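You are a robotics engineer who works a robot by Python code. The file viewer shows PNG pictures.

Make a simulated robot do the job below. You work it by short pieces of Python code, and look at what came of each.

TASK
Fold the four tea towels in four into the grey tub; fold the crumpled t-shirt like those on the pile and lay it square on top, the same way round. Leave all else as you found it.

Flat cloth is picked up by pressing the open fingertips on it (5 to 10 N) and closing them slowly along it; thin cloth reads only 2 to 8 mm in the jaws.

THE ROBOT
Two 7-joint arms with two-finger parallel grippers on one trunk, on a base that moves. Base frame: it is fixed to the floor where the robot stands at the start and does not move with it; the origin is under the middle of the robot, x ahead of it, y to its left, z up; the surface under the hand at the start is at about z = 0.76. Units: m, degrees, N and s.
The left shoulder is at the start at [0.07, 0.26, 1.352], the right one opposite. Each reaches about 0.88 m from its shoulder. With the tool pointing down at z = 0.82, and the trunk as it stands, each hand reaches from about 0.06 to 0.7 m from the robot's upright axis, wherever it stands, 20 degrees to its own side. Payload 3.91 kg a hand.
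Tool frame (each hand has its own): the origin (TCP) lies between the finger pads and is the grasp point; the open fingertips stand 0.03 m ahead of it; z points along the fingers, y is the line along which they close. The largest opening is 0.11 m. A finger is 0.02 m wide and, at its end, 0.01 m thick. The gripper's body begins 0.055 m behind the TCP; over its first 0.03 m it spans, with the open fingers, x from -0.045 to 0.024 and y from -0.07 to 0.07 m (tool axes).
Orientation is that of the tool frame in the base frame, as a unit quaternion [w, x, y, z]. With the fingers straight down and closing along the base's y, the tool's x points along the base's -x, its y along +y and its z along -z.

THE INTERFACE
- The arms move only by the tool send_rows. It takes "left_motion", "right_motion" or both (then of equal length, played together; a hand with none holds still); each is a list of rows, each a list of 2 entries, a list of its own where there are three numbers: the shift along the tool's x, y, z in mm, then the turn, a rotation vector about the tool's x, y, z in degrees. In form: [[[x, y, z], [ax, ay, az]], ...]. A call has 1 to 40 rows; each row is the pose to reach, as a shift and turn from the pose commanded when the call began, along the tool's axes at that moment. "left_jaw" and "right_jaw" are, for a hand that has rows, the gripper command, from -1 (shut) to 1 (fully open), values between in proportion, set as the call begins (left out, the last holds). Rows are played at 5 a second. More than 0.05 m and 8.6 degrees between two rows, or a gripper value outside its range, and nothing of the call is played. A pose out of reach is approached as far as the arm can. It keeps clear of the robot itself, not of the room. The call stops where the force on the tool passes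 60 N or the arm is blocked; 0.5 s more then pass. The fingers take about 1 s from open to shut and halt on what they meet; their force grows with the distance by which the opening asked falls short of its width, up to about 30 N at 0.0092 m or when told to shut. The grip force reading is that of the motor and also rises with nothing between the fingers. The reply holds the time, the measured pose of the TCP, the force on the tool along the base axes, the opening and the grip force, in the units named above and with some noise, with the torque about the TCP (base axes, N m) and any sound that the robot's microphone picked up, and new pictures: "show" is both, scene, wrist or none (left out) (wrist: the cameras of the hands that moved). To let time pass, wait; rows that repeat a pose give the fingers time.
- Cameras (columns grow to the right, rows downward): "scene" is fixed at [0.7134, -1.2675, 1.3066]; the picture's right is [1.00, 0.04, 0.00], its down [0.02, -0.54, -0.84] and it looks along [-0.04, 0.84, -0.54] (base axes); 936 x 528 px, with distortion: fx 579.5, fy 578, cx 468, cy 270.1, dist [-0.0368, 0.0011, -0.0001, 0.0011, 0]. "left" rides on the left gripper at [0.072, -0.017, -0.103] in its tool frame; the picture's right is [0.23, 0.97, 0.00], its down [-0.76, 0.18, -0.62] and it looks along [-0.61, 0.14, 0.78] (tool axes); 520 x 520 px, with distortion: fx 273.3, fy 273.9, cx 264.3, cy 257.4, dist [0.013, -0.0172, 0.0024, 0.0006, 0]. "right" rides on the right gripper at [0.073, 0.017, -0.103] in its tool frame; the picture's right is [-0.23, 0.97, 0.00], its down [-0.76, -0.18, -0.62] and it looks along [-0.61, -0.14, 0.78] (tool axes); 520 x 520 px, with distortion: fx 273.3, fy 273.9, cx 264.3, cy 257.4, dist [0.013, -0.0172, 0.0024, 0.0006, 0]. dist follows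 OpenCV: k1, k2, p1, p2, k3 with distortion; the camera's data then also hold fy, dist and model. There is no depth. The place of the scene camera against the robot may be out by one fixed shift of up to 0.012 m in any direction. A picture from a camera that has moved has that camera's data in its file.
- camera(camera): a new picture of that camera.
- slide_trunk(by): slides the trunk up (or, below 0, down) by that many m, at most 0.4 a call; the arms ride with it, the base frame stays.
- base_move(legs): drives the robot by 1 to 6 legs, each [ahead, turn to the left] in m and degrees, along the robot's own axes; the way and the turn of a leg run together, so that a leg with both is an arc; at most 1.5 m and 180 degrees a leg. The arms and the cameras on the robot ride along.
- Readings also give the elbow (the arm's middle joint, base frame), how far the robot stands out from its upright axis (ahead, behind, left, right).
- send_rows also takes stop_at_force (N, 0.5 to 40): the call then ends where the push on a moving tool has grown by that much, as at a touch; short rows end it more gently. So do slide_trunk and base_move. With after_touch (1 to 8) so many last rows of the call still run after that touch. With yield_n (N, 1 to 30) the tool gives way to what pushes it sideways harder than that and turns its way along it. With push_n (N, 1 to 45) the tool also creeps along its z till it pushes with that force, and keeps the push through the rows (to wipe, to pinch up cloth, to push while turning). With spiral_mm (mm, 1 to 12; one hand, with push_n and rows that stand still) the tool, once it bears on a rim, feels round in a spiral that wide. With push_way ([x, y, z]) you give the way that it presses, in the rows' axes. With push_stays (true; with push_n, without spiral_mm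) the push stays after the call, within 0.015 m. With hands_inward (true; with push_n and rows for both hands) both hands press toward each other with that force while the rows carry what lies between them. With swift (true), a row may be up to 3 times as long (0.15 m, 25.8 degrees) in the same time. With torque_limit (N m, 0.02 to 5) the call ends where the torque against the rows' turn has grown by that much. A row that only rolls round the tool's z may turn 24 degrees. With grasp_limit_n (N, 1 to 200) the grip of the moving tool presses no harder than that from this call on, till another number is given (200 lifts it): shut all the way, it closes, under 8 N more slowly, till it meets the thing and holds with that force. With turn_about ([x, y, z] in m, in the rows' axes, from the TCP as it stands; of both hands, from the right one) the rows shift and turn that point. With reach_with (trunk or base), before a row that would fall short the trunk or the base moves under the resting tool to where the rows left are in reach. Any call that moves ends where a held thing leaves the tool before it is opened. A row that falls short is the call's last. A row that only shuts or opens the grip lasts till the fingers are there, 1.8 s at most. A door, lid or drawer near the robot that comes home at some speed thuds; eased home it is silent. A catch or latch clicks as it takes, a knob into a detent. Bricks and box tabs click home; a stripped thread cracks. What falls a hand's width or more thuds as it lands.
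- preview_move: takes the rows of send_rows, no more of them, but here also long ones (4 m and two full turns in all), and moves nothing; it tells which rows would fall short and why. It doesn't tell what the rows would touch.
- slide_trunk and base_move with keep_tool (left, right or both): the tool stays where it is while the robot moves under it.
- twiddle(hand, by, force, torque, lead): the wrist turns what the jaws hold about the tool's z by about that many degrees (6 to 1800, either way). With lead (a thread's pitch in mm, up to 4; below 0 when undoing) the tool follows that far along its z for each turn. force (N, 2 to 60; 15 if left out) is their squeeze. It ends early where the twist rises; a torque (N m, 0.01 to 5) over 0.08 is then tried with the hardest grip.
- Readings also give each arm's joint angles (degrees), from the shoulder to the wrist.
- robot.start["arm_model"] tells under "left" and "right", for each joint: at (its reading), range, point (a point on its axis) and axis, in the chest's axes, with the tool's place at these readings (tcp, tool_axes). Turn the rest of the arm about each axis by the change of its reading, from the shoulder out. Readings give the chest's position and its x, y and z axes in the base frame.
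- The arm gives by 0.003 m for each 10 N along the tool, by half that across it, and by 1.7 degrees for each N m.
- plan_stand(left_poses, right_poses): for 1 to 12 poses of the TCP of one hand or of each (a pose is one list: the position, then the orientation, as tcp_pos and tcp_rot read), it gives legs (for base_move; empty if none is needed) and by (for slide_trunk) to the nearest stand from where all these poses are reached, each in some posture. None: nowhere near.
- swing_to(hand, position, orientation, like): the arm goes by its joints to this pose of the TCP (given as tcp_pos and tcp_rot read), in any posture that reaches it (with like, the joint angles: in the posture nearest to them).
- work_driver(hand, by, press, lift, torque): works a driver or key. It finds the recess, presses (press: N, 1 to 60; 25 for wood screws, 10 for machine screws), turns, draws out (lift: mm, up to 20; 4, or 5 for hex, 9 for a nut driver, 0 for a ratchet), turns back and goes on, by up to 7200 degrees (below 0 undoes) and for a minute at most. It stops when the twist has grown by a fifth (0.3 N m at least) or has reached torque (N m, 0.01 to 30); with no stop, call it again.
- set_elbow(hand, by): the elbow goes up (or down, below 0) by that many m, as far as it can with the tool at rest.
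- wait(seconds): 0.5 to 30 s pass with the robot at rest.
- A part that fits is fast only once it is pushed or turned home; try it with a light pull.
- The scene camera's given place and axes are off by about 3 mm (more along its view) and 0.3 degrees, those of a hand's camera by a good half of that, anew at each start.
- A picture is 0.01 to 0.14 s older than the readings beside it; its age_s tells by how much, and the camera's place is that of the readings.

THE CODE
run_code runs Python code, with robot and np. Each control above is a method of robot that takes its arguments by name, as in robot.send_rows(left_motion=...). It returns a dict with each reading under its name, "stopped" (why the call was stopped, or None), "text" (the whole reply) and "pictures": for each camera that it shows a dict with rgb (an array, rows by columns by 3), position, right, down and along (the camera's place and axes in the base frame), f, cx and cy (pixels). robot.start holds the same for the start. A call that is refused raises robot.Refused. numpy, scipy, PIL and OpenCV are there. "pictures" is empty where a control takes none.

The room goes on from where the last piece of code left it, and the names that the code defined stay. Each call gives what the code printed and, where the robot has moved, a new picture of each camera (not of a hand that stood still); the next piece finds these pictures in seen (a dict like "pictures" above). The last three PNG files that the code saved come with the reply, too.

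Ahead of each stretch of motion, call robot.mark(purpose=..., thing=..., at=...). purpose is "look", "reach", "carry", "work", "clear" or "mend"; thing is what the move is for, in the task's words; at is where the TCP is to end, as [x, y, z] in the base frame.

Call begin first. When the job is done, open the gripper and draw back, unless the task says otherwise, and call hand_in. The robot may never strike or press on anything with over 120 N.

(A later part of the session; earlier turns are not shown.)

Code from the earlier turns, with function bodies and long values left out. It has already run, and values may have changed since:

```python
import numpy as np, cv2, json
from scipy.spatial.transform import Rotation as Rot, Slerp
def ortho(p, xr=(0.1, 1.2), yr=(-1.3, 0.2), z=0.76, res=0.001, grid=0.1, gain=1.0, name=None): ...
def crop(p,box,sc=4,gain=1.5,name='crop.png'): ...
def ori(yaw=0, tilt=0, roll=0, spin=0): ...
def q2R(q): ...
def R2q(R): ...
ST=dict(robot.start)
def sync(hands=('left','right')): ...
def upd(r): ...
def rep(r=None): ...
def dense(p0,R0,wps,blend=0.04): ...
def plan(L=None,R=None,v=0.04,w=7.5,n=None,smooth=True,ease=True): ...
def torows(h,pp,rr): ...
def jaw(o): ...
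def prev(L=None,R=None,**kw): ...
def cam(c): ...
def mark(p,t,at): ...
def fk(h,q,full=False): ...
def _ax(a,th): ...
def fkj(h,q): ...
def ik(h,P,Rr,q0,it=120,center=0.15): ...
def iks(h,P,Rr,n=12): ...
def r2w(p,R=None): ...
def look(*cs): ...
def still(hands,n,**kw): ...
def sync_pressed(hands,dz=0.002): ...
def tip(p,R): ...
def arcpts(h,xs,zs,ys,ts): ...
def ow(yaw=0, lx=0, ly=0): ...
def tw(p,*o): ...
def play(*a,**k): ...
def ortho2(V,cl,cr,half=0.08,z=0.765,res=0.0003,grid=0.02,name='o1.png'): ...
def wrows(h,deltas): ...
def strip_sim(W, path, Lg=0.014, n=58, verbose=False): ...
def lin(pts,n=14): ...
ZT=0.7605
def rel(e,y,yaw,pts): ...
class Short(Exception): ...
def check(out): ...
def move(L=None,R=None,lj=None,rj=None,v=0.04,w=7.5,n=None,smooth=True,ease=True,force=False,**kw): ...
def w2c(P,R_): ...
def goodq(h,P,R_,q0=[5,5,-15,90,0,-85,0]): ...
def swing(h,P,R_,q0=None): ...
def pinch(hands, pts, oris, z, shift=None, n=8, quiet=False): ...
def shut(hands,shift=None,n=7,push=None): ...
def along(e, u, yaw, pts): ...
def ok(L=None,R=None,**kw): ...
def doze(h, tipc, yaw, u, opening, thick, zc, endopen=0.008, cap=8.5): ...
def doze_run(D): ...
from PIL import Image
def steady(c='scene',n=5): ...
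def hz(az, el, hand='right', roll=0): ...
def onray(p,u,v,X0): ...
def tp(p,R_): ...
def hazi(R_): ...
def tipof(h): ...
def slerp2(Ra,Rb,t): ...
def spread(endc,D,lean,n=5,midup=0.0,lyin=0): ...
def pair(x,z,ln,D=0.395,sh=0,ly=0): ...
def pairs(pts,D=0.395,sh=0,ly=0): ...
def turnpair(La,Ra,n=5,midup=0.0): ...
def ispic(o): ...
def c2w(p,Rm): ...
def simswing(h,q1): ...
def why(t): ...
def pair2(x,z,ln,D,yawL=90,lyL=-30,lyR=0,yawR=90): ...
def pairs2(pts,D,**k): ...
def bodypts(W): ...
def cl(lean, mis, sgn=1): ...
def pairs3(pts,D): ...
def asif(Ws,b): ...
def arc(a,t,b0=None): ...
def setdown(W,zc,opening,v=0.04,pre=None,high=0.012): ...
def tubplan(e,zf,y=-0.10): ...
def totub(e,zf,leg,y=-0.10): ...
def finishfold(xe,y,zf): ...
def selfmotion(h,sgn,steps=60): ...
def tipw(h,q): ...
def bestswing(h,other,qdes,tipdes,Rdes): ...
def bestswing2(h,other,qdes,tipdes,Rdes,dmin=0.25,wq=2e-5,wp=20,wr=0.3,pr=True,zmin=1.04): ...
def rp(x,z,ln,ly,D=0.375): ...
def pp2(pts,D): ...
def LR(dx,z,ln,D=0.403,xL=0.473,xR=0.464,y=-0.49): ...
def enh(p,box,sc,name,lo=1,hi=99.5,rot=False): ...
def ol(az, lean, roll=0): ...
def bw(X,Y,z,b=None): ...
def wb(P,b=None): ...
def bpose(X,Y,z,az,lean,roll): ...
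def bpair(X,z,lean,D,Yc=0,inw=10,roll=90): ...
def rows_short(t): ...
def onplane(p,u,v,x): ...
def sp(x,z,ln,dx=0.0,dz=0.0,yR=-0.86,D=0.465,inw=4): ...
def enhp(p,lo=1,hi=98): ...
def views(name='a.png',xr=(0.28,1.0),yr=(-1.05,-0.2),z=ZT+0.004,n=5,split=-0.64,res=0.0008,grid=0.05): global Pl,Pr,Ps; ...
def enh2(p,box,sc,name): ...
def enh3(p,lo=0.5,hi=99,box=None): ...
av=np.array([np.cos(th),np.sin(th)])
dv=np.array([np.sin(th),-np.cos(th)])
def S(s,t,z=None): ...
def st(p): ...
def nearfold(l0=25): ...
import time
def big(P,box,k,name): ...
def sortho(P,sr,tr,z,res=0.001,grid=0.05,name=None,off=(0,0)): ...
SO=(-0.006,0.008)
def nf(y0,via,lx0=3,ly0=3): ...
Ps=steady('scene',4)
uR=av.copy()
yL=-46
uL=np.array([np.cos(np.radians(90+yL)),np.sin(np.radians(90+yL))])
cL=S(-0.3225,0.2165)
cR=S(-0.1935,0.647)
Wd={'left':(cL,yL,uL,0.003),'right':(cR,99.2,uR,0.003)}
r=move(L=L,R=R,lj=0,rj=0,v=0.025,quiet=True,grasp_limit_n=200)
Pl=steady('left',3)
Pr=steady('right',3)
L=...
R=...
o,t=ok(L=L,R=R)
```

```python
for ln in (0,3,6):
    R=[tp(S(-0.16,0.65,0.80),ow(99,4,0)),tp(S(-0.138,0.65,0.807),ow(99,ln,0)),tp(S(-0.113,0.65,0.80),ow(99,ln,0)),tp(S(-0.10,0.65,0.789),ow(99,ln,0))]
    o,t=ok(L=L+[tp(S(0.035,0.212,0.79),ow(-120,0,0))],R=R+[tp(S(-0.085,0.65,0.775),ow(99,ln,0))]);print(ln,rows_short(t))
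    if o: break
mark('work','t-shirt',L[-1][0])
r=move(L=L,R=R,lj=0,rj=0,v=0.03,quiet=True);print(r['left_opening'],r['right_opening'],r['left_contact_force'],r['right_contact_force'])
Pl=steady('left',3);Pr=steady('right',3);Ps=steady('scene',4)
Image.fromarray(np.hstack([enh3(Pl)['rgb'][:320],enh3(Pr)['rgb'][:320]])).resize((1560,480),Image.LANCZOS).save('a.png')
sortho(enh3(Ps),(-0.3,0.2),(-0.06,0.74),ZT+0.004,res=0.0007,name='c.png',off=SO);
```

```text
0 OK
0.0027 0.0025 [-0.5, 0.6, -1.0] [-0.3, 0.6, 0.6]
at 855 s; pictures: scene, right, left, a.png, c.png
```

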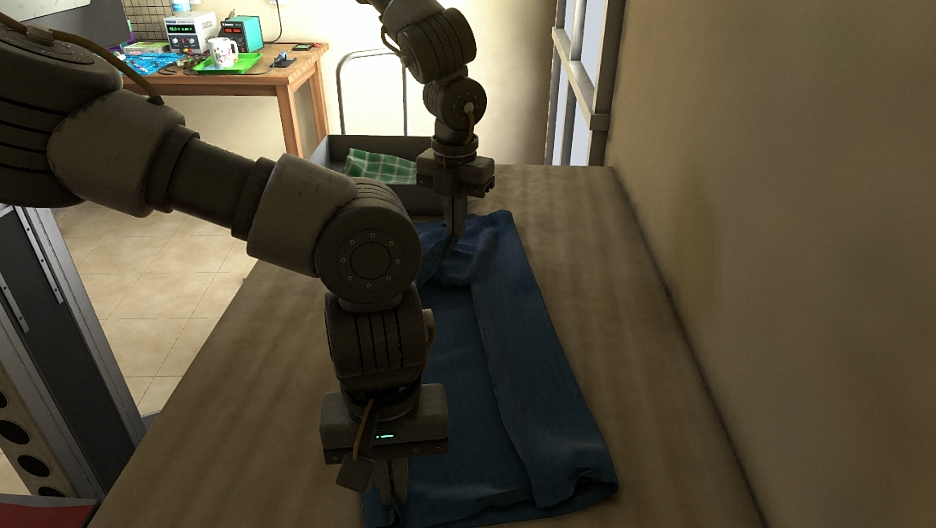

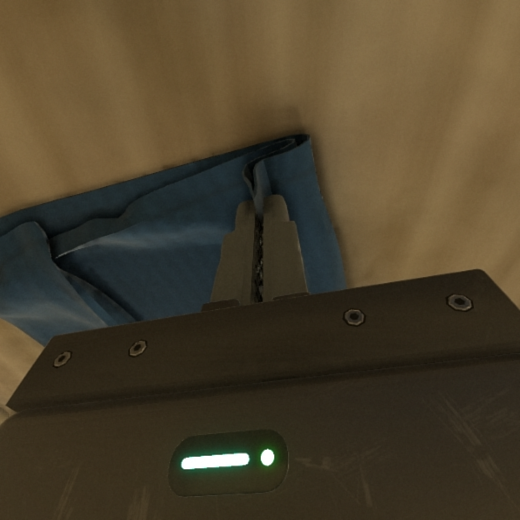

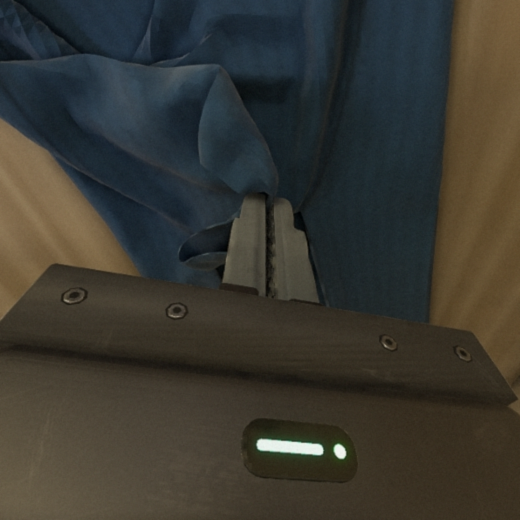

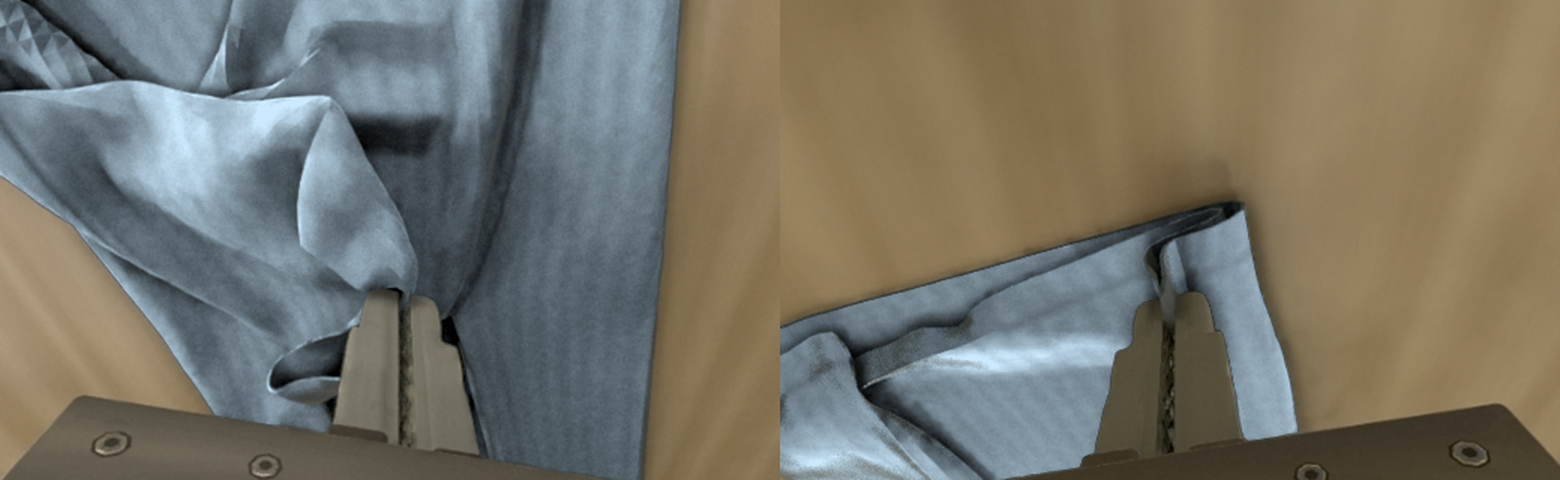

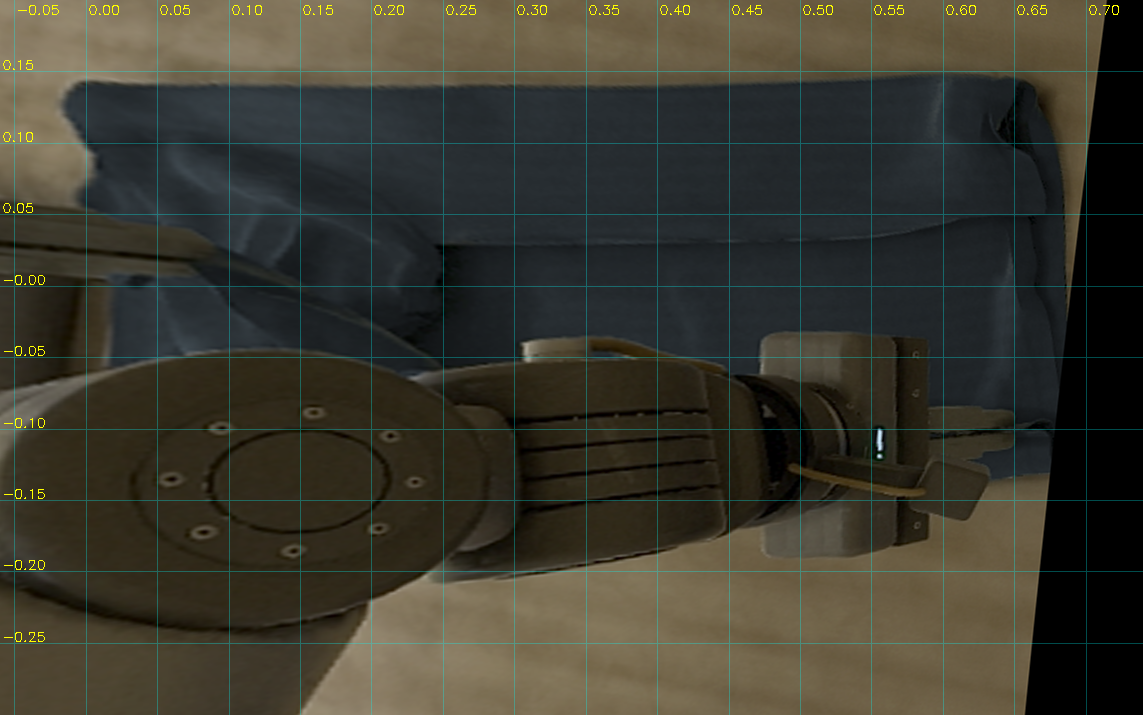

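```python
a=sortho(enh3(Pl),(-0.24,0.18),(0.0,0.5),ZT+0.005,res=0.0007,grid=0.02);b=sortho(enh3(Pr),(-0.24,0.18),(0.42,0.72),ZT+0.005,res=0.0007,grid=0.02)
Image.fromarray(np.hstack([a,b])).save('a.png');big(Ps,(380,190,540,320),7,'b.png')
```

```text
at 855 s; pictures: a.png, b.png
```

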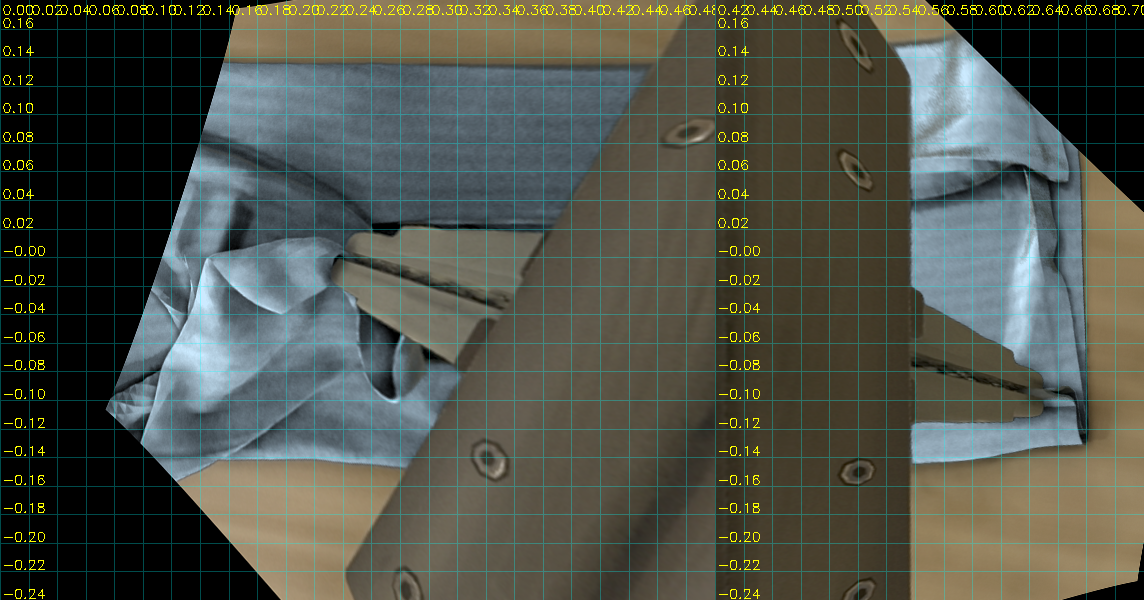

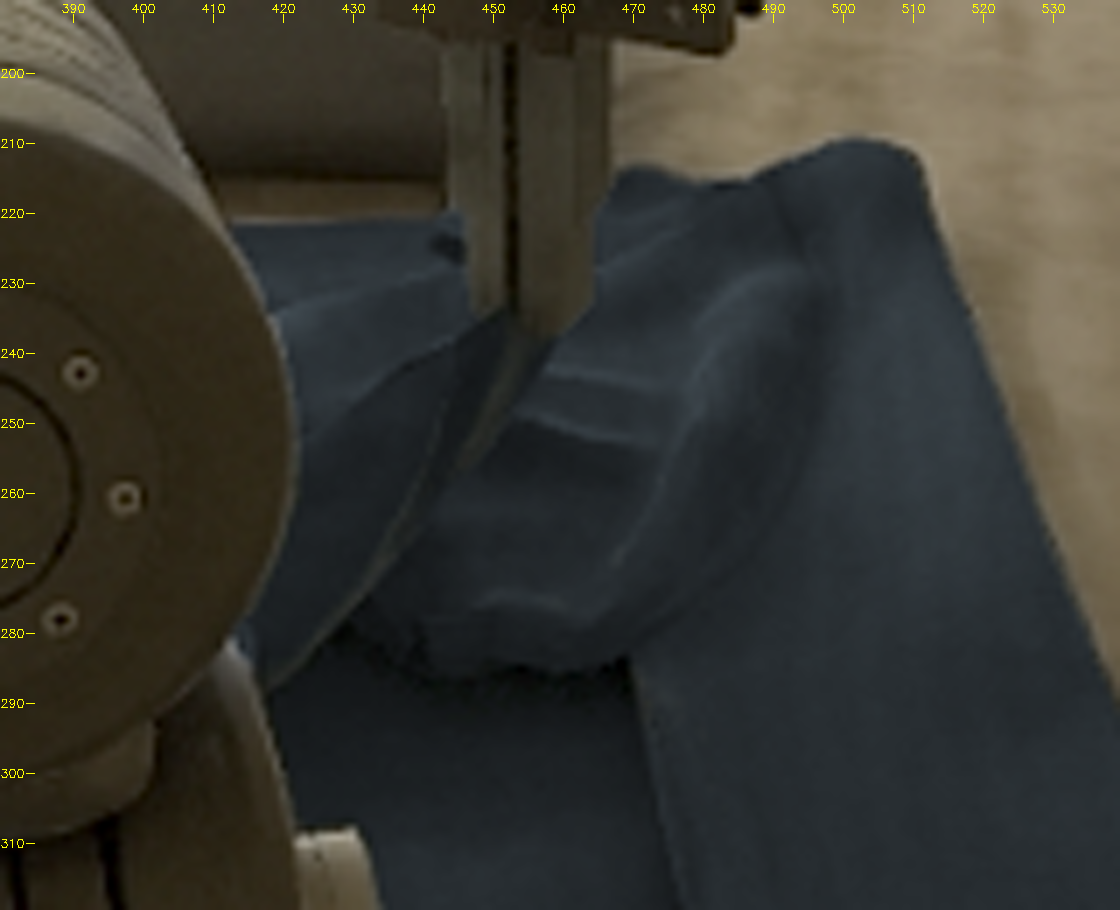

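```python
R=[tp(S(-0.096,0.65,0.774),ow(99,0,0))]
for lx,ly in ((-25,8),(-18,6),(-10,3),(0,0)):
    L=[tp(S(0.024,0.22,0.797),ow(-128,lx,ly))]
    o,t=ok(L=L,R=R);print(lx,rows_short(t))
    if o: break
mark('work','t-shirt',L[-1][0])
r=move(L=L,R=R,lj=0,rj=0,v=0.015,quiet=True);print(r['left_opening'],r['right_opening'],r['left_contact_force'],r['right_contact_force'])
Pl=steady('left',3);Pr=steady('right',3);Ps=steady('scene',4)
a=sortho(enh3(Pl),(-0.24,0.18),(0.0,0.5),ZT+0.005,res=0.0007,grid=0.02);b=sortho(enh3(Pr),(-0.24,0.18),(0.42,0.72),ZT+0.005,res=0.0007,grid=0.02)
Image.fromarray(np.hstack([a,b])).save('a.png');big(Ps,(380,190,540,320),7,'b.png')
```

```text
-25 left hand would fall short: row 4 the arm is stretched
-18 left hand would fall short: row 4 the arm is stretched
-10 left hand would fall short: row 5 the arm is stretched
0 OK
0.0027 0.0025 [-0.3, 0.8, -0.6] [-0.2, 0.5, 1.0]
at 857 s; pictures: scene, right, left, a.png, b.png
```

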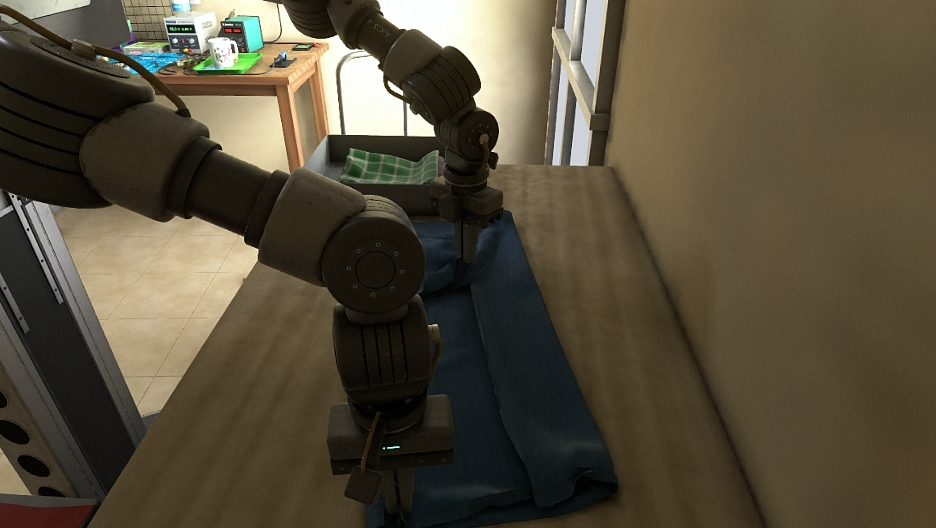

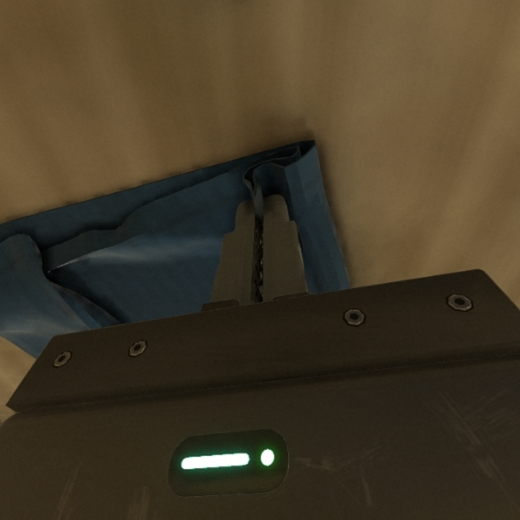

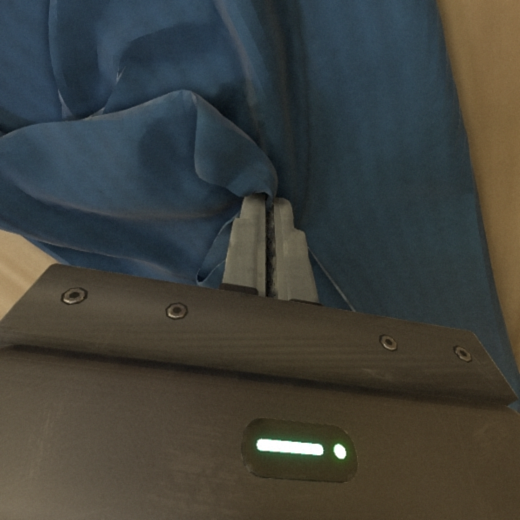

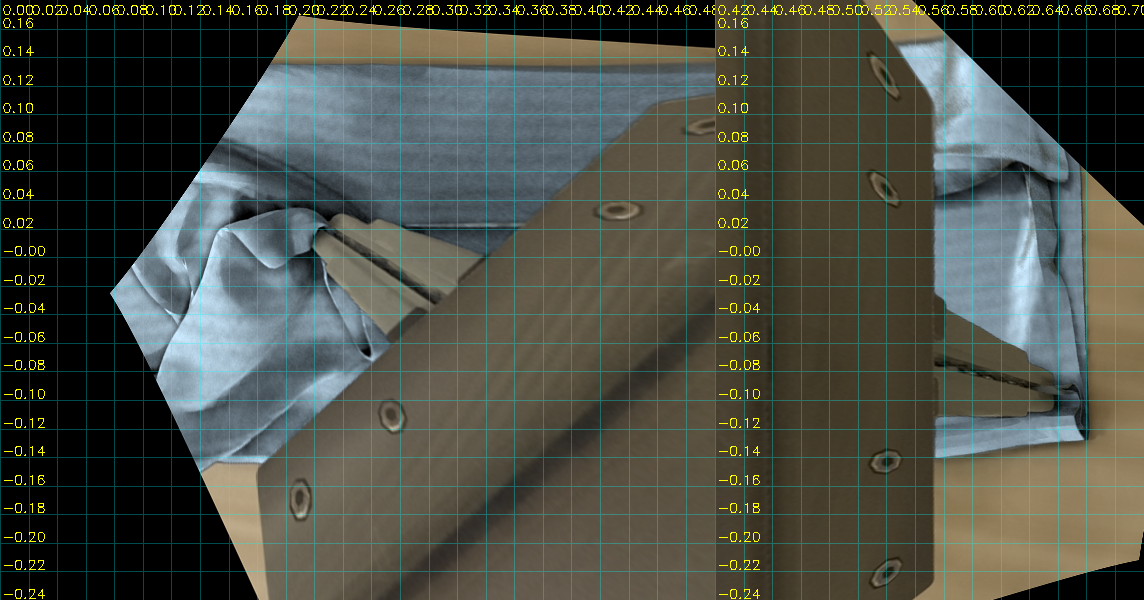

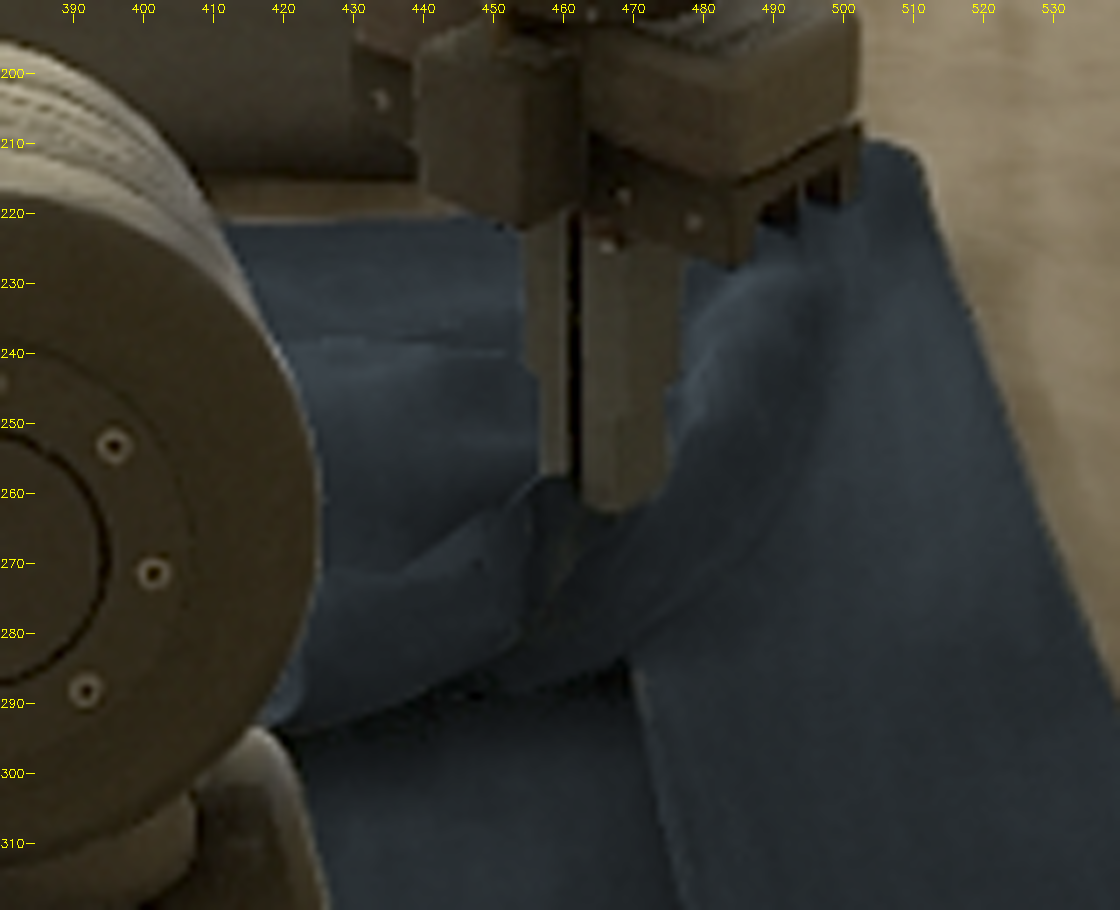

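```python
mark('clear','t-shirt',S(-0.04,0.16,0.9))
move(L=[tp(S(0.026,0.22,0.799),ow(-128,1,0))],R=[tp(S(-0.094,0.65,0.776),ow(99,0,0))],lj=0.02,rj=0.02,n=2,quiet=True)
L=[tp(S(0.045,0.225,0.812),ow(-126,5,0)),tp(S(0.04,0.21,0.85),ow(-118,6,0)),tp(S(-0.04,0.17,0.885),ow(-100,6,0))]
R=[tp(S(-0.075,0.65,0.788),ow(99,3,0)),tp(S(-0.08,0.66,0.83),ow(99,8,0)),tp(S(-0.17,0.69,0.87),ow(95,22,0))]
r=move(L=L,R=R,lj=0.02,rj=0.02,v=0.025,quiet=True)
Pl=steady('left',4);Pr=steady('right',4);Ps=steady('scene',5)
a=sortho(enh3(Pl),(-0.24,0.18),(-0.04,0.46),ZT+0.012,res=0.0007,grid=0.05);b=sortho(enh3(Pr),(-0.24,0.18),(0.42,0.72),ZT+0.005,res=0.0007,grid=0.05)
Image.fromarray(np.hstack([a,b])).save('a.png');big(Ps,(340,190,540,330),6,'b.png')
sortho(enh3(Ps),(-0.3,0.2),(-0.06,0.74),ZT+0.004,res=0.0007,name='c.png',off=SO);
```

```text
at 861 s; pictures: scene, right, left, a.png, b.png, c.png
```

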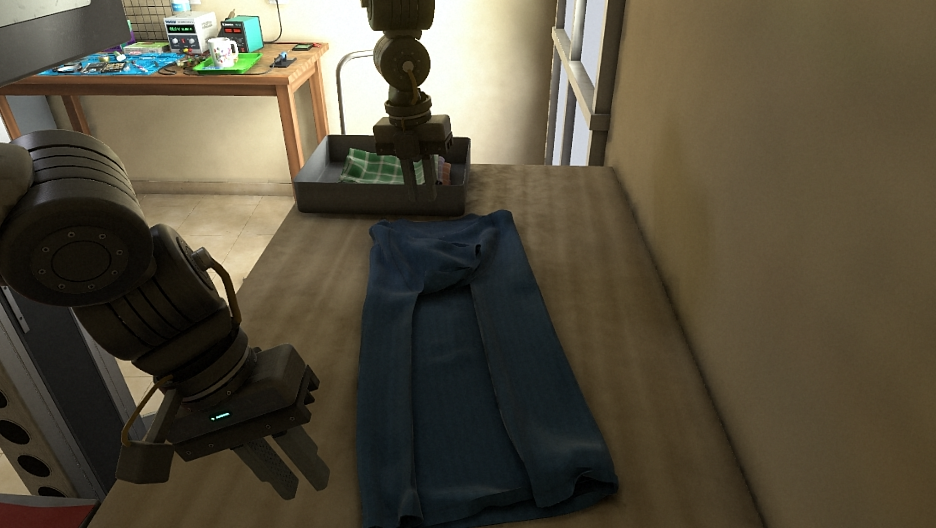

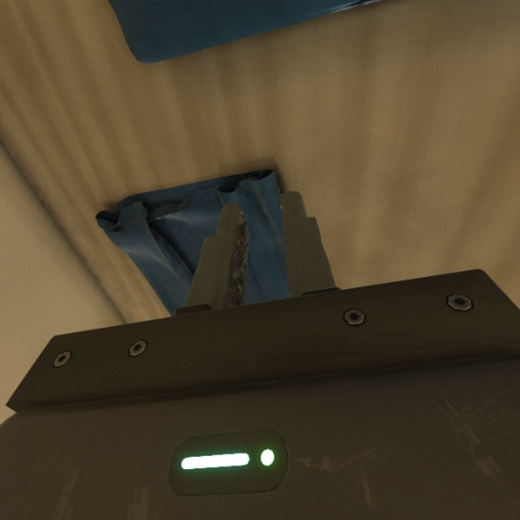

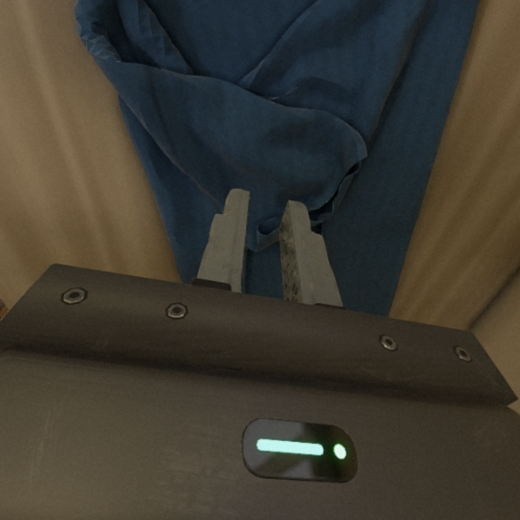

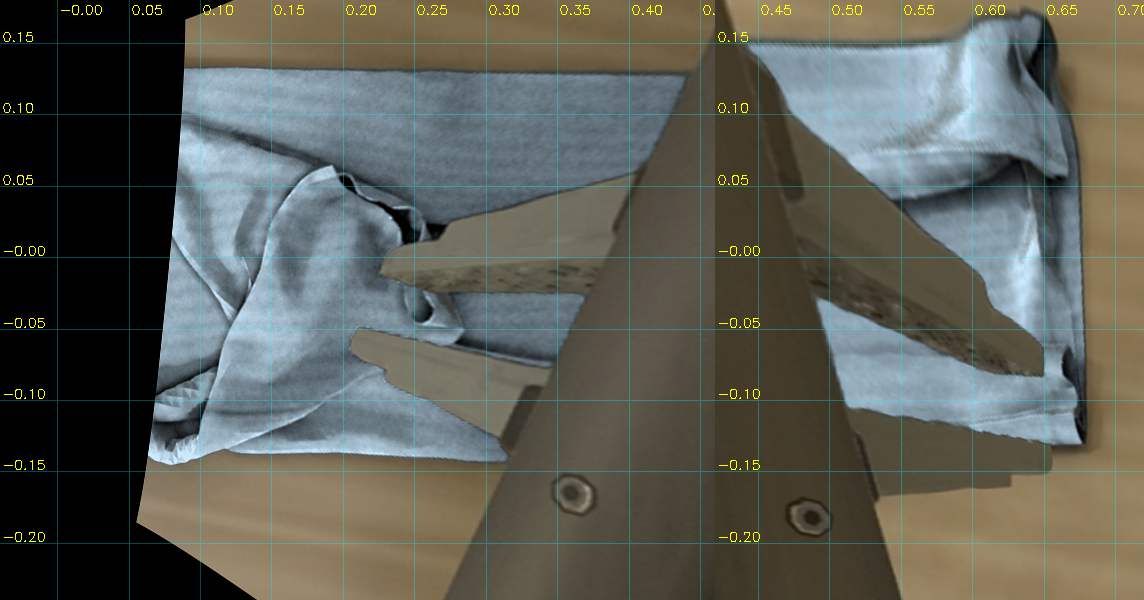

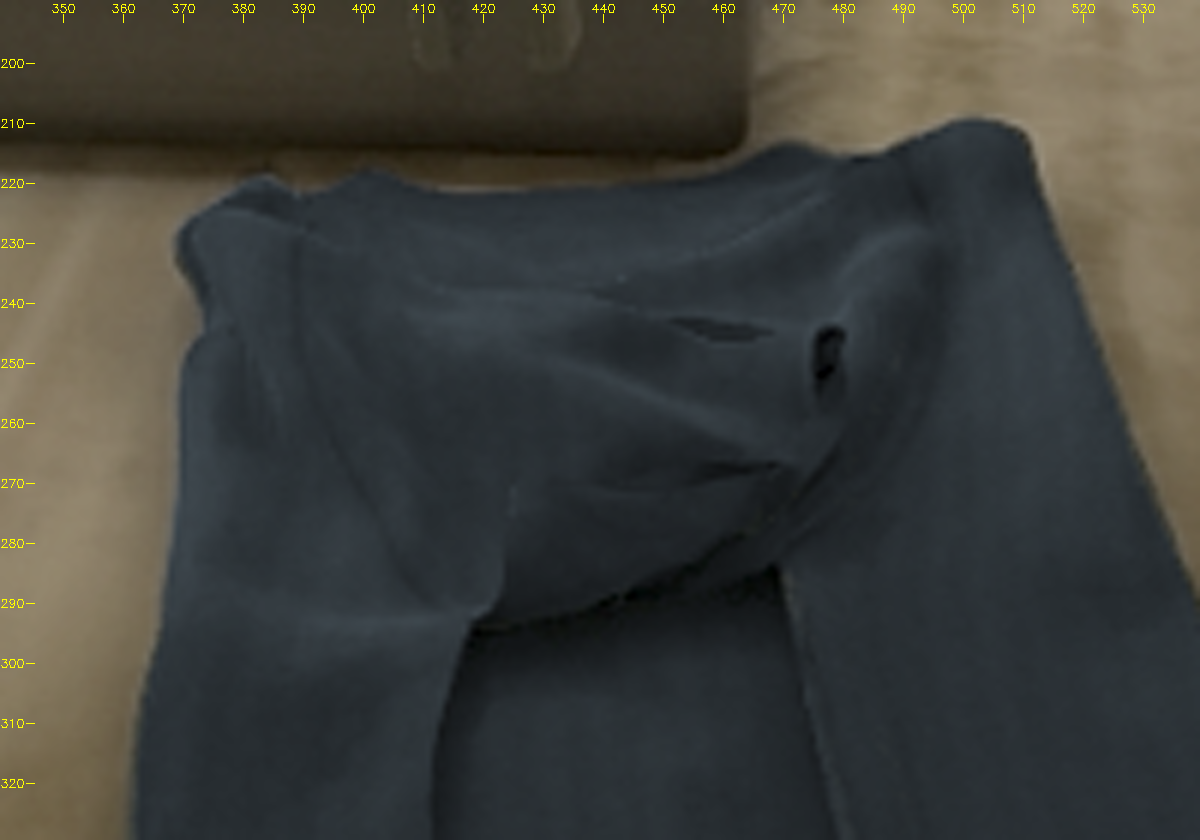

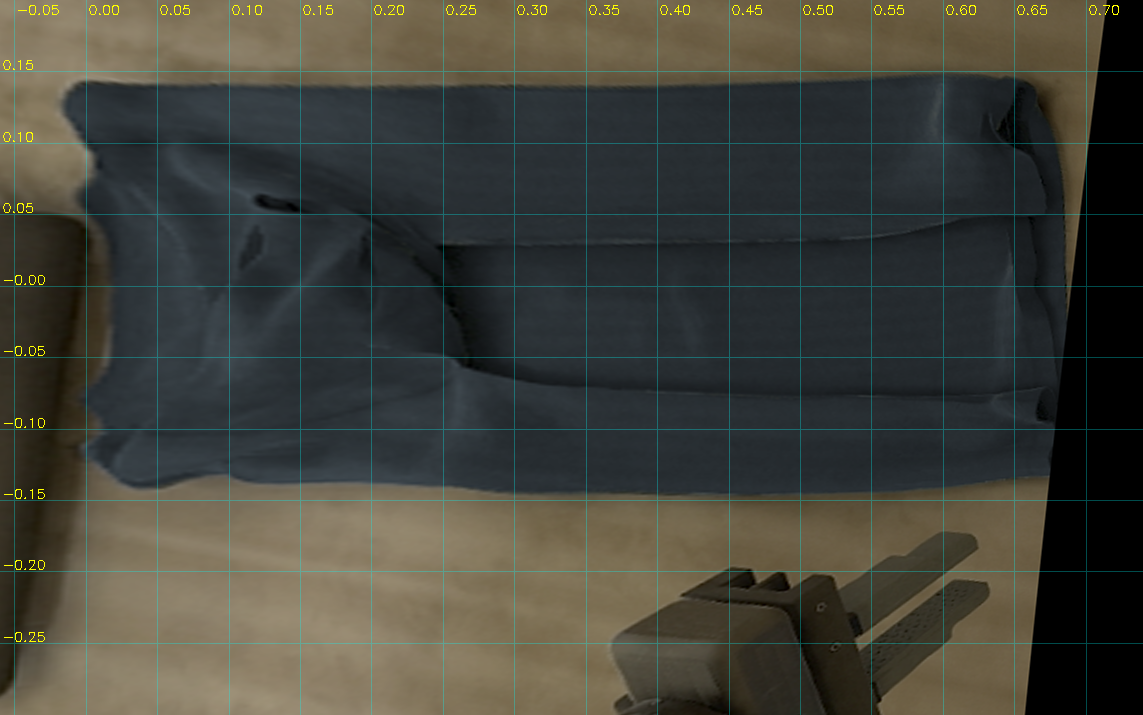

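```python
def asif2(Ws,b,dz=0):
    return [(P_-[0,0,dz],R_) for P_,R_ in asif(Ws,b)]
def tb(L,R,b,dz=0,**k):
    o,t=ok(L=asif2(L,b,dz) if L else None,R=asif2(R,b,dz) if R else None,**k);return o,rows_short(t)
def hemp(ll=3,lr=3):
    L=[tp(S(0.05,0.55,0.9),ow(-160,ll,0)),tp(S(0.105,0.65,0.82),ow(-170.8,ll,0)),tp(S(0.105,0.65,0.762),ow(-170.8,ll,3))]
    R=[tp(S(-0.16,0.68,0.88),ow(30,lr,0)),tp(S(-0.10,0.66,0.82),ow(9.2,lr,0)),tp(S(-0.10,0.66,0.762),ow(9.2,lr,3))]
    return L,R
def foldp(pts,lyL=0,lyR=0):
    L=[tp(S(0.105,t,z),ow(-170.8,lx,ly+lyL)) for t,z,lx,ly in pts];R=[tp(S(-0.10,t,z),ow(9.2,lx,ly+lyR)) for t,z,lx,ly in pts];return L,R
P1=[(0.61,0.86,5,0),(0.49,0.97,10,0),(0.345,1.01,10,0)];P2=[(0.2,0.96,8,0),(0.09,0.87,3,0),(0.045,0.80,0,0),(0.04,0.762,0,-3)]
t0=time.time()
for b in [(0.24,-0.60,-45),(0.24,-0.60,-30),(0.22,-0.55,-35),(0.2,-0.5,-30),(0.2,-0.5,-45),(0.15,-0.55,-20)]:
  for dz in (0,-0.08):
    L,R=hemp();a=tb(L,R,b,dz);L1,R1=foldp(P1);c=tb(L+L1,R+R1,b,dz) if a[0] else None
    L2,R2=foldp(P2);d=tb(L+L1+L2,R+R1+R2,b,dz) if c and c[0] else None
    print(b,dz,a[1],'|',c and c[1],'|',d and d[1])
print(time.time()-t0)
```

```text
(0.24, -0.6, -45) 0 OK | right hand would fall short: row 25 joint 2, 5 at its end (1 is at the shoulder) | None
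(0.24, -0.6, -45) -0.08 OK | left hand would fall short: row 30 ; right hand would fall short: row 26 joint 3, 4 at its end (1 is at the shoulder) ; joint 2, 5 at its end (1 is at the shoulder) | None
(0.24, -0.6, -30) 0 left hand would fall short: row 13 joint 3 at its end (1 is at the shoulder) | None | None
(0.24, -0.6, -30) -0.08 OK | right hand would fall short: row 21 joint 5, 7 at its end (1 is at the shoulder) | None
(0.22, -0.55, -35) 0 left hand would fall short: row 12 joint 3 at its end (1 is at the shoulder) | None | None
(0.22, -0.55, -35) -0.08 left hand would fall short: row 13 joint 3 at its end (1 is at the shoulder) | None | None
(0.2, -0.5, -30) 0 left hand would fall short: row 9 joint 2, 3 at its end (1 is at the shoulder) | None | None
(0.2, -0.5, -30) -0.08 left hand would fall short: row 9 joint 2, 3 at its end (1 is at the shoulder) | None | None
(0.2, -0.5, -45) 0 left hand would fall short: row 13 joint 3 at its end (1 is at the shoulder) | None | None
(0.2, -0.5, -45) -0.08 left hand would fall short: row 15 joint 3 at its end (1 is at the shoulder) | None | None
(0.15, -0.55, -20) 0 left hand would fall short: row 9 joint 2, 3 at its end (1 is at the shoulder) | None | None
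(0.15, -0.55, -20) -0.08 left hand would fall short: row 9 joint 2, 3 at its end (1 is at the shoulder) | None | None
3.927746534347534
at 861 s; pictures: scene
```

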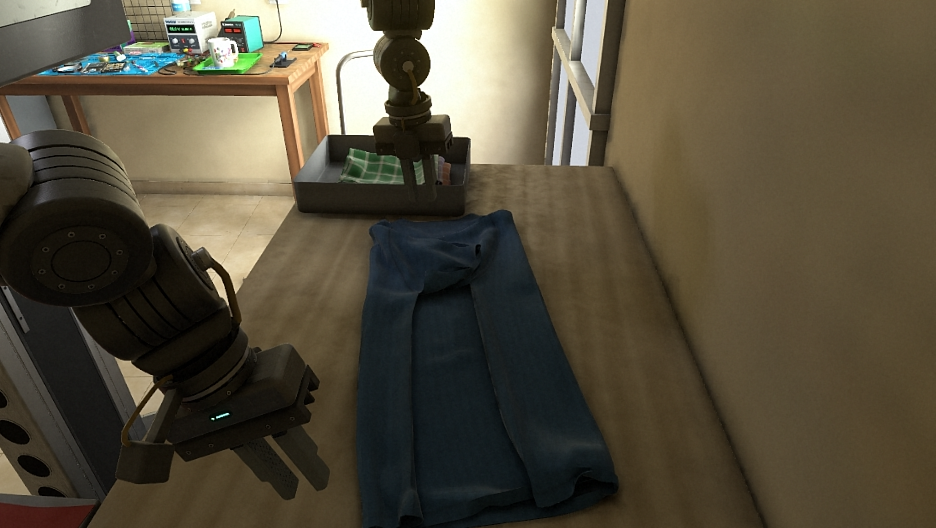

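```python
b0=ST['robot x, y, heading']
def rel(X,Y,z,yaw,lx=0,ly=0):
    Rz=Rot.from_euler('z',b0[2],degrees=True);return tp(bw(X,Y,z),Rz*ow(yaw,lx,ly))
for dz in (0,-0.1,-0.18):
  for ly in (0,8):
    s=''
    for X in (0.3,0.36,0.42,0.48,0.54):
        best=None
        for Y in (0,0.05,0.1,0.15,0.2,0.25,0.3):
            o,t=ok(R=[rel(0.5,-0.2,0.9-dz,40,5,0),rel(X,Y-0.1,0.88-dz,25,0,ly),rel(X,Y,0.80-dz,25,0,ly),rel(X,Y,0.76-dz,25,0,ly)],L=[rel(.55,.3,.9-dz,-110),rel(.55,.35,.9-dz,-120),rel(.55,.4,.9-dz,-130),rel(.55,.45,.9-dz,-140)])
            if o: best=Y
            else: break
        s+=' X%.2f:%s'%(X,best)+('(%s)'%rows_short(t)[-45:-22] if not o else '')
    print(dz,ly,s)
```

```text
0 0  X0.30:None( joint 5, 7 at its end ) X0.36:0( joint 5, 7 at its end ) X0.42:0.1(t: row 19 the arm would) X0.48:0.05(t: row 20 the arm would) X0.54:0.05( 17 joint 2 at its end )
0 8  X0.30:None( joint 3, 7 at its end ) X0.36:0.15(t: row 20 the arm would) X0.42:0.15(t: row 19 the arm would) X0.48:0.1(t: row 20 the arm would) X0.54:0.05( 20 joint 2 at its end )
-0.1 0  X0.30:None( 13 joint 7 at its end ) X0.36:None( joint 5, 7 at its end ) X0.42:0.1( joint 2, 5 at its end ) X0.48:0.1( joint 2, 5 at its end ) X0.54:0.05( 20 joint 2 at its end )
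-0.1 8  X0.30:None( joint 3, 7 at its end ) X0.36:None( 13 joint 7 at its end ) X0.42:0.15( joint 2, 5 at its end ) X0.48:0.15( 19 joint 2 at its end ) X0.54:0.1( 19 joint 2 at its end )
-0.18 0  X0.30:None( joint 3, 7 at its end ) X0.36:None( 13 joint 7 at its end ) X0.42:0.15( joint 2, 5 at its end ) X0.48:0.1( joint 2, 5 at its end ) X0.54:0.1( 18 joint 2 at its end )
-0.18 8  X0.30:None(int 3, 4, 7 at its end ) X0.36:None( 13 joint 7 at its end ) X0.42:0.15( 20 joint 2 at its end ) X0.48:0.15( 19 joint 2 at its end ) X0.54:0.15( 19 joint 2 at its end )
at 861 s; pictures: scene
```

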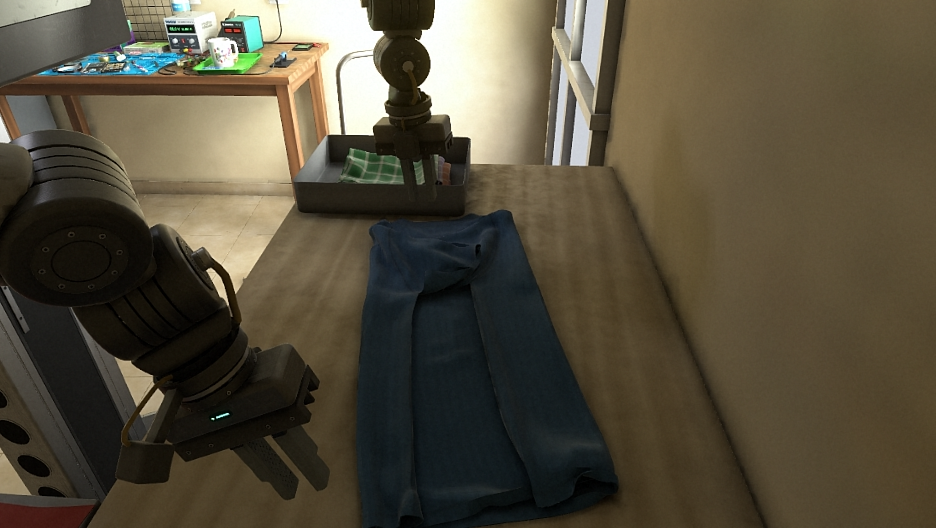

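```python
PA=2.5;pa=np.array([np.cos(np.radians(PA)),np.sin(np.radians(PA))]);pb=np.array([-pa[1],pa[0]]);PC=np.array([0.53,-1.165])
def PP(u,w,z): return np.r_[PC+u*pa+w*pb,z]
def layp(lL=((5,-25),(10,-10)),lR=((15,-20),(22,-25)),pts=((-0.17,1.14),(-0.13,1.10),(-0.02,1.01),(0.09,0.9),(0.14,0.82))):
    L=[];R=[]
    for k,(u,z) in enumerate(pts):
        f=(u+0.17)/0.31;a=np.array(lL[0])*(1-f)+np.array(lL[1])*f;c=np.array(lR[0])*(1-f)+np.array(lR[1])*f
        L.append(tp(PP(u,0.103,z),ow(PA-90,*a)));R.append(tp(PP(u,-0.103,z),ow(PA+90,*c)))
    return L,R
for b in [(0.24,-0.61,-45),(0.24,-0.61,-52),(0.24,-0.61,-60),(0.27,-0.62,-45),(0.27,-0.62,-52)]:
  for dz in (0.1,0,-0.1):
    L,R=layp();a=tb(L[:1],R[:1],b,dz);c=tb(L,R,b,dz);e=tb(L[-2:],R[-2:],b,dz)
    print(b,dz,a[1][:110],'|',c[1][:110],'|',e[1][:110])
```

```text
(0.24, -0.61, -45) 0.1 left hand would fall short: row 13 joint 2, 5 at its end (1 is at the shoulder) | left hand would fall short: row 13 ; right hand would fall short: row 38 joint 2, 5 at its end (1 is at the sh | right hand would fall short: row 11 the arm is stretched
(0.24, -0.61, -45) 0 left hand would fall short: row 14 joint 2 at its end (1 is at the shoulder) | left hand would fall short: row 15 joint 2, 5 at its end (1 is at the shoulder) | OK
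(0.24, -0.61, -45) -0.1 left hand would fall short: row 14 the arm would meet the robot's body | left hand would fall short: row 14 the arm would meet the robot's body | OK
(0.24, -0.61, -52) 0.1 OK | right hand would fall short: row 36 the arm is stretched | right hand would fall short: row 11 joint 3 at its end (1 is at the shoulder)
(0.24, -0.61, -52) 0 OK | right hand would fall short: row 40 joint 3 at its end (1 is at the shoulder) | OK
(0.24, -0.61, -52) -0.1 left hand would fall short: row 15 the arm would meet the robot's body | OK | OK
(0.24, -0.61, -60) 0.1 left hand would fall short: row 10 joint 5, 7 at its end (1 is at the shoulder) | left hand would fall short: row 16 ; right hand would fall short: row 30 joint 5, 7 at its end (1 is at the sh | right hand would fall short: row 12 joint 3 at its end (1 is at the shoulder)
(0.24, -0.61, -60) 0 left hand would fall short: row 11 joint 5, 7 at its end (1 is at the shoulder) | left hand would fall short: row 19 ; right hand would fall short: row 37 joint 5, 7 at its end (1 is at the sh | right hand would fall short: row 13 joint 2, 3 at its end (1 is at the shoulder)
(0.24, -0.61, -60) -0.1 left hand would fall short: row 14 joint 5, 7 at its end (1 is at the shoulder) | left hand would fall short: row 22 ; right hand would fall short: row 39 joint 5, 7 at its end (1 is at the sh | OK
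(0.27, -0.62, -45) 0.1 left hand would fall short: row 12 joint 2, 5 at its end (1 is at the shoulder) | left hand would fall short: row 12 joint 2, 5 at its end (1 is at the shoulder) | OK
(0.27, -0.62, -45) 0 left hand would fall short: row 13 joint 2 at its end (1 is at the shoulder) | left hand would fall short: row 13 joint 2 at its end (1 is at the shoulder) | OK
(0.27, -0.62, -45) -0.1 left hand would fall short: row 15 the arm would meet the robot's body | left hand would fall short: row 12 the arm would meet the robot's body | OK
(0.27, -0.62, -52) 0.1 left hand would fall short: row 12 joint 2, 5 at its end (1 is at the shoulder) | left hand would fall short: row 16 ; right hand would fall short: row 38 joint 2, 5 at its end (1 is at the sh | right hand would fall short: row 11 the arm is stretched
(0.27, -0.62, -52) 0 left hand would fall short: row 13 the arm would meet the robot's body | left hand would fall short: row 17 the arm would meet the robot's body | OK
(0.27, -0.62, -52) -0.1 left hand would fall short: row 14 the arm would meet the robot's body | left hand would fall short: row 15 the arm would meet the robot's body | OK
at 861 s; pictures: scene
```

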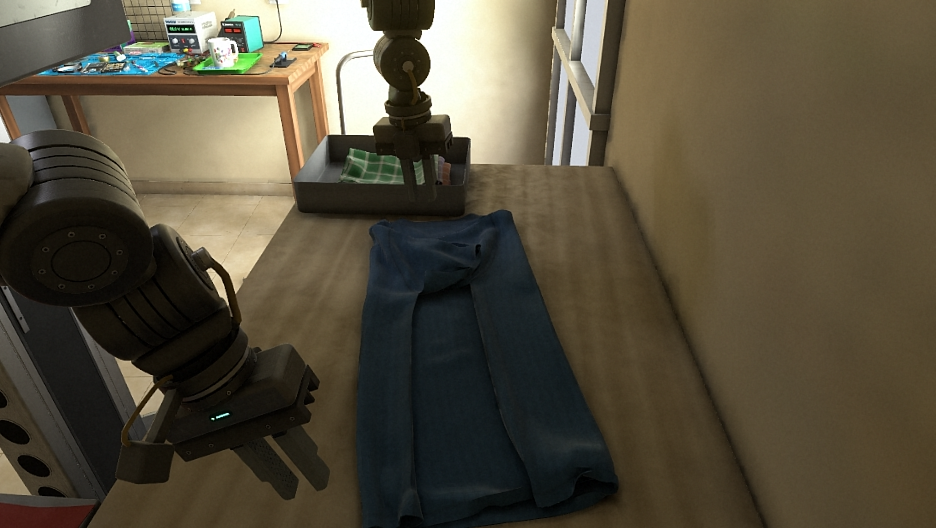

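```python
def seq(segs,**k):
    L=[];R=[]
    for b,dz,l,r_ in segs: L+=asif2(l,b,dz);R+=asif2(r_,b,dz)
    o,t=ok(L=L,R=R,**k);return o,rows_short(t)
def pair(t,z,lx=0,ly=0,sk=0,s0=0.0025,hw=0.1025,lxR=None,lyR=None,yaw=0):
    c,s=np.cos(np.radians(sk)),np.sin(np.radians(sk))
    return tp(S(s0+hw*c,t-hw*s,z),ow(-170.8+yaw,lx,ly)),tp(S(s0-hw*c,t+hw*s,z),ow(9.2+yaw,lx if lxR is None else lxR,ly if lyR is None else lyR))
def LR(ps): return [p[0] for p in ps],[p[1] for p in ps]
for d in (0.12,0.2):
 for B1,dz1 in [((0.22,-0.60,-30),-0.1),((0.24,-0.60,-32),-0.08),((0.24,-0.58,-38),-0.1)]:
  for turn,back in ((30,0.08),(38,0.08),(44,0.1),(38,0.14)):
    B2=arc(-back,turn,list(B1));L,R=hemp()
    l1,r1=LR([pair(0.66,0.85,3,0),pair(0.58,0.88,8,5)])
    l2,r2=LR([pair(0.16+d,0.92,6,0,lyR=5),pair(0.08+d,0.86,3,0,lyR=5),pair(0.04+d,0.80,0,0),pair(0.035+d,0.762,0,-4)])
    a=seq([(B1,dz1,L+l1,R+r1)]);c=seq([(B1,dz1,L+l1,R+r1),(B2,dz1,l2,r2)]) if a[0] else (0,'')
    print(d,B1,dz1,turn,back,np.round(B2,2),a[1][:90],'|',c[1][:130])
    if not a[0]: break
```

```text
0.12 (0.22, -0.6, -30) -0.1 30 0.08 [ 0.14 -0.58  0.  ] OK | right hand would fall short: row 22 joint 5, 7 at its end (1 is at the shoulder)
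0.12 (0.22, -0.6, -30) -0.1 38 0.08 [ 0.14 -0.59  8.  ] OK | right hand would fall short: row 22 joint 5, 7 at its end (1 is at the shoulder)
0.12 (0.22, -0.6, -30) -0.1 44 0.1 [ 0.12 -0.59 14.  ] OK | left hand would fall short: row 25 ; right hand would fall short: row 22 the arm would meet the other arm ; joint 5, 7 at its end 
0.12 (0.22, -0.6, -30) -0.1 38 0.14 [ 0.09 -0.57  8.  ] OK | right hand would fall short: row 23 joint 5, 7 at its end (1 is at the shoulder)
0.12 (0.24, -0.6, -32) -0.08 30 0.08 [ 0.16 -0.58 -2.  ] OK | right hand would fall short: row 22 joint 5, 7 at its end (1 is at the shoulder)
0.12 (0.24, -0.6, -32) -0.08 38 0.08 [ 0.16 -0.58  6.  ] OK | right hand would fall short: row 22 joint 5, 7 at its end (1 is at the shoulder)
0.12 (0.24, -0.6, -32) -0.08 44 0.1 [ 0.14 -0.58 12.  ] OK | right hand would fall short: row 22 joint 5, 7 at its end (1 is at the shoulder)
0.12 (0.24, -0.6, -32) -0.08 38 0.14 [ 0.11 -0.57  6.  ] OK | right hand would fall short: row 23 joint 5, 7 at its end (1 is at the shoulder)
0.12 (0.24, -0.58, -38) -0.1 30 0.08 [ 0.17 -0.55 -8.  ] OK | right hand would fall short: row 23 joint 5, 7 at its end (1 is at the shoulder)
0.12 (0.24, -0.58, -38) -0.1 38 0.08 [ 0.17 -0.55  0.  ] OK | right hand would fall short: row 24 joint 5, 7 at its end (1 is at the shoulder)
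0.12 (0.24, -0.58, -38) -0.1 44 0.1 [ 0.15 -0.55  6.  ] OK | right hand would fall short: row 24 joint 5, 7 at its end (1 is at the shoulder)
0.12 (0.24, -0.58, -38) -0.1 38 0.14 [ 0.11 -0.54  0.  ] OK | right hand would fall short: row 25 joint 5, 7 at its end (1 is at the shoulder)
0.2 (0.22, -0.6, -30) -0.1 30 0.08 [ 0.14 -0.58  0.  ] OK | right hand would fall short: row 22 joint 5, 7 at its end (1 is at the shoulder)
0.2 (0.22, -0.6, -30) -0.1 38 0.08 [ 0.14 -0.59  8.  ] OK | left hand would fall short: row 27 ; right hand would fall short: row 24 joint 2 at its end (1 is at the shoulder) ; joint 5, 7 at
0.2 (0.22, -0.6, -30) -0.1 44 0.1 [ 0.12 -0.59 14.  ] OK | left hand would fall short: row 26 ; right hand would fall short: row 24 joint 2 at its end (1 is at the shoulder) ; joint 5, 7 at
0.2 (0.22, -0.6, -30) -0.1 38 0.14 [ 0.09 -0.57  8.  ] OK | left hand would fall short: row 26 ; right hand would fall short: row 26 joint 2, 3 at its end (1 is at the shoulder) ; joint 5, 7
0.2 (0.24, -0.6, -32) -0.08 30 0.08 [ 0.16 -0.58 -2.  ] OK | right hand would fall short: row 22 joint 5, 7 at its end (1 is at the shoulder)
0.2 (0.24, -0.6, -32) -0.08 38 0.08 [ 0.16 -0.58  6.  ] OK | right hand would fall short: row 23 joint 5, 7 at its end (1 is at the shoulder)
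0.2 (0.24, -0.6, -32) -0.08 44 0.1 [ 0.14 -0.58 12.  ] OK | left hand would fall short: row 27 ; right hand would fall short: row 24 joint 2 at its end (1 is at the shoulder) ; joint 5, 7 at
0.2 (0.24, -0.6, -32) -0.08 38 0.14 [ 0.11 -0.57  6.  ] OK | left hand would fall short: row 26 ; right hand would fall short: row 26 joint 2 at its end (1 is at the shoulder) ; joint 5, 7 at
0.2 (0.24, -0.58, -38) -0.1 30 0.08 [ 0.17 -0.55 -8.  ] OK | right hand would fall short: row 24 joint 5, 7 at its end (1 is at the shoulder)
0.2 (0.24, -0.58, -38) -0.1 38 0.08 [ 0.17 -0.55  0.  ] OK | right hand would fall short: row 26 joint 5, 7 at its end (1 is at the shoulder)
0.2 (0.24, -0.58, -38) -0.1 44 0.1 [ 0.15 -0.55  6.  ] OK | left hand would fall short: row 29 ; right hand would fall short: row 26 joint 2 at its end (1 is at the shoulder) ; joint 5, 7 at
0.2 (0.24, -0.58, -38) -0.1 38 0.14 [ 0.11 -0.54  0.  ] OK | right hand would fall short: row 28 joint 5, 7 at its end (1 is at the shoulder)
at 861 s; pictures: scene
```

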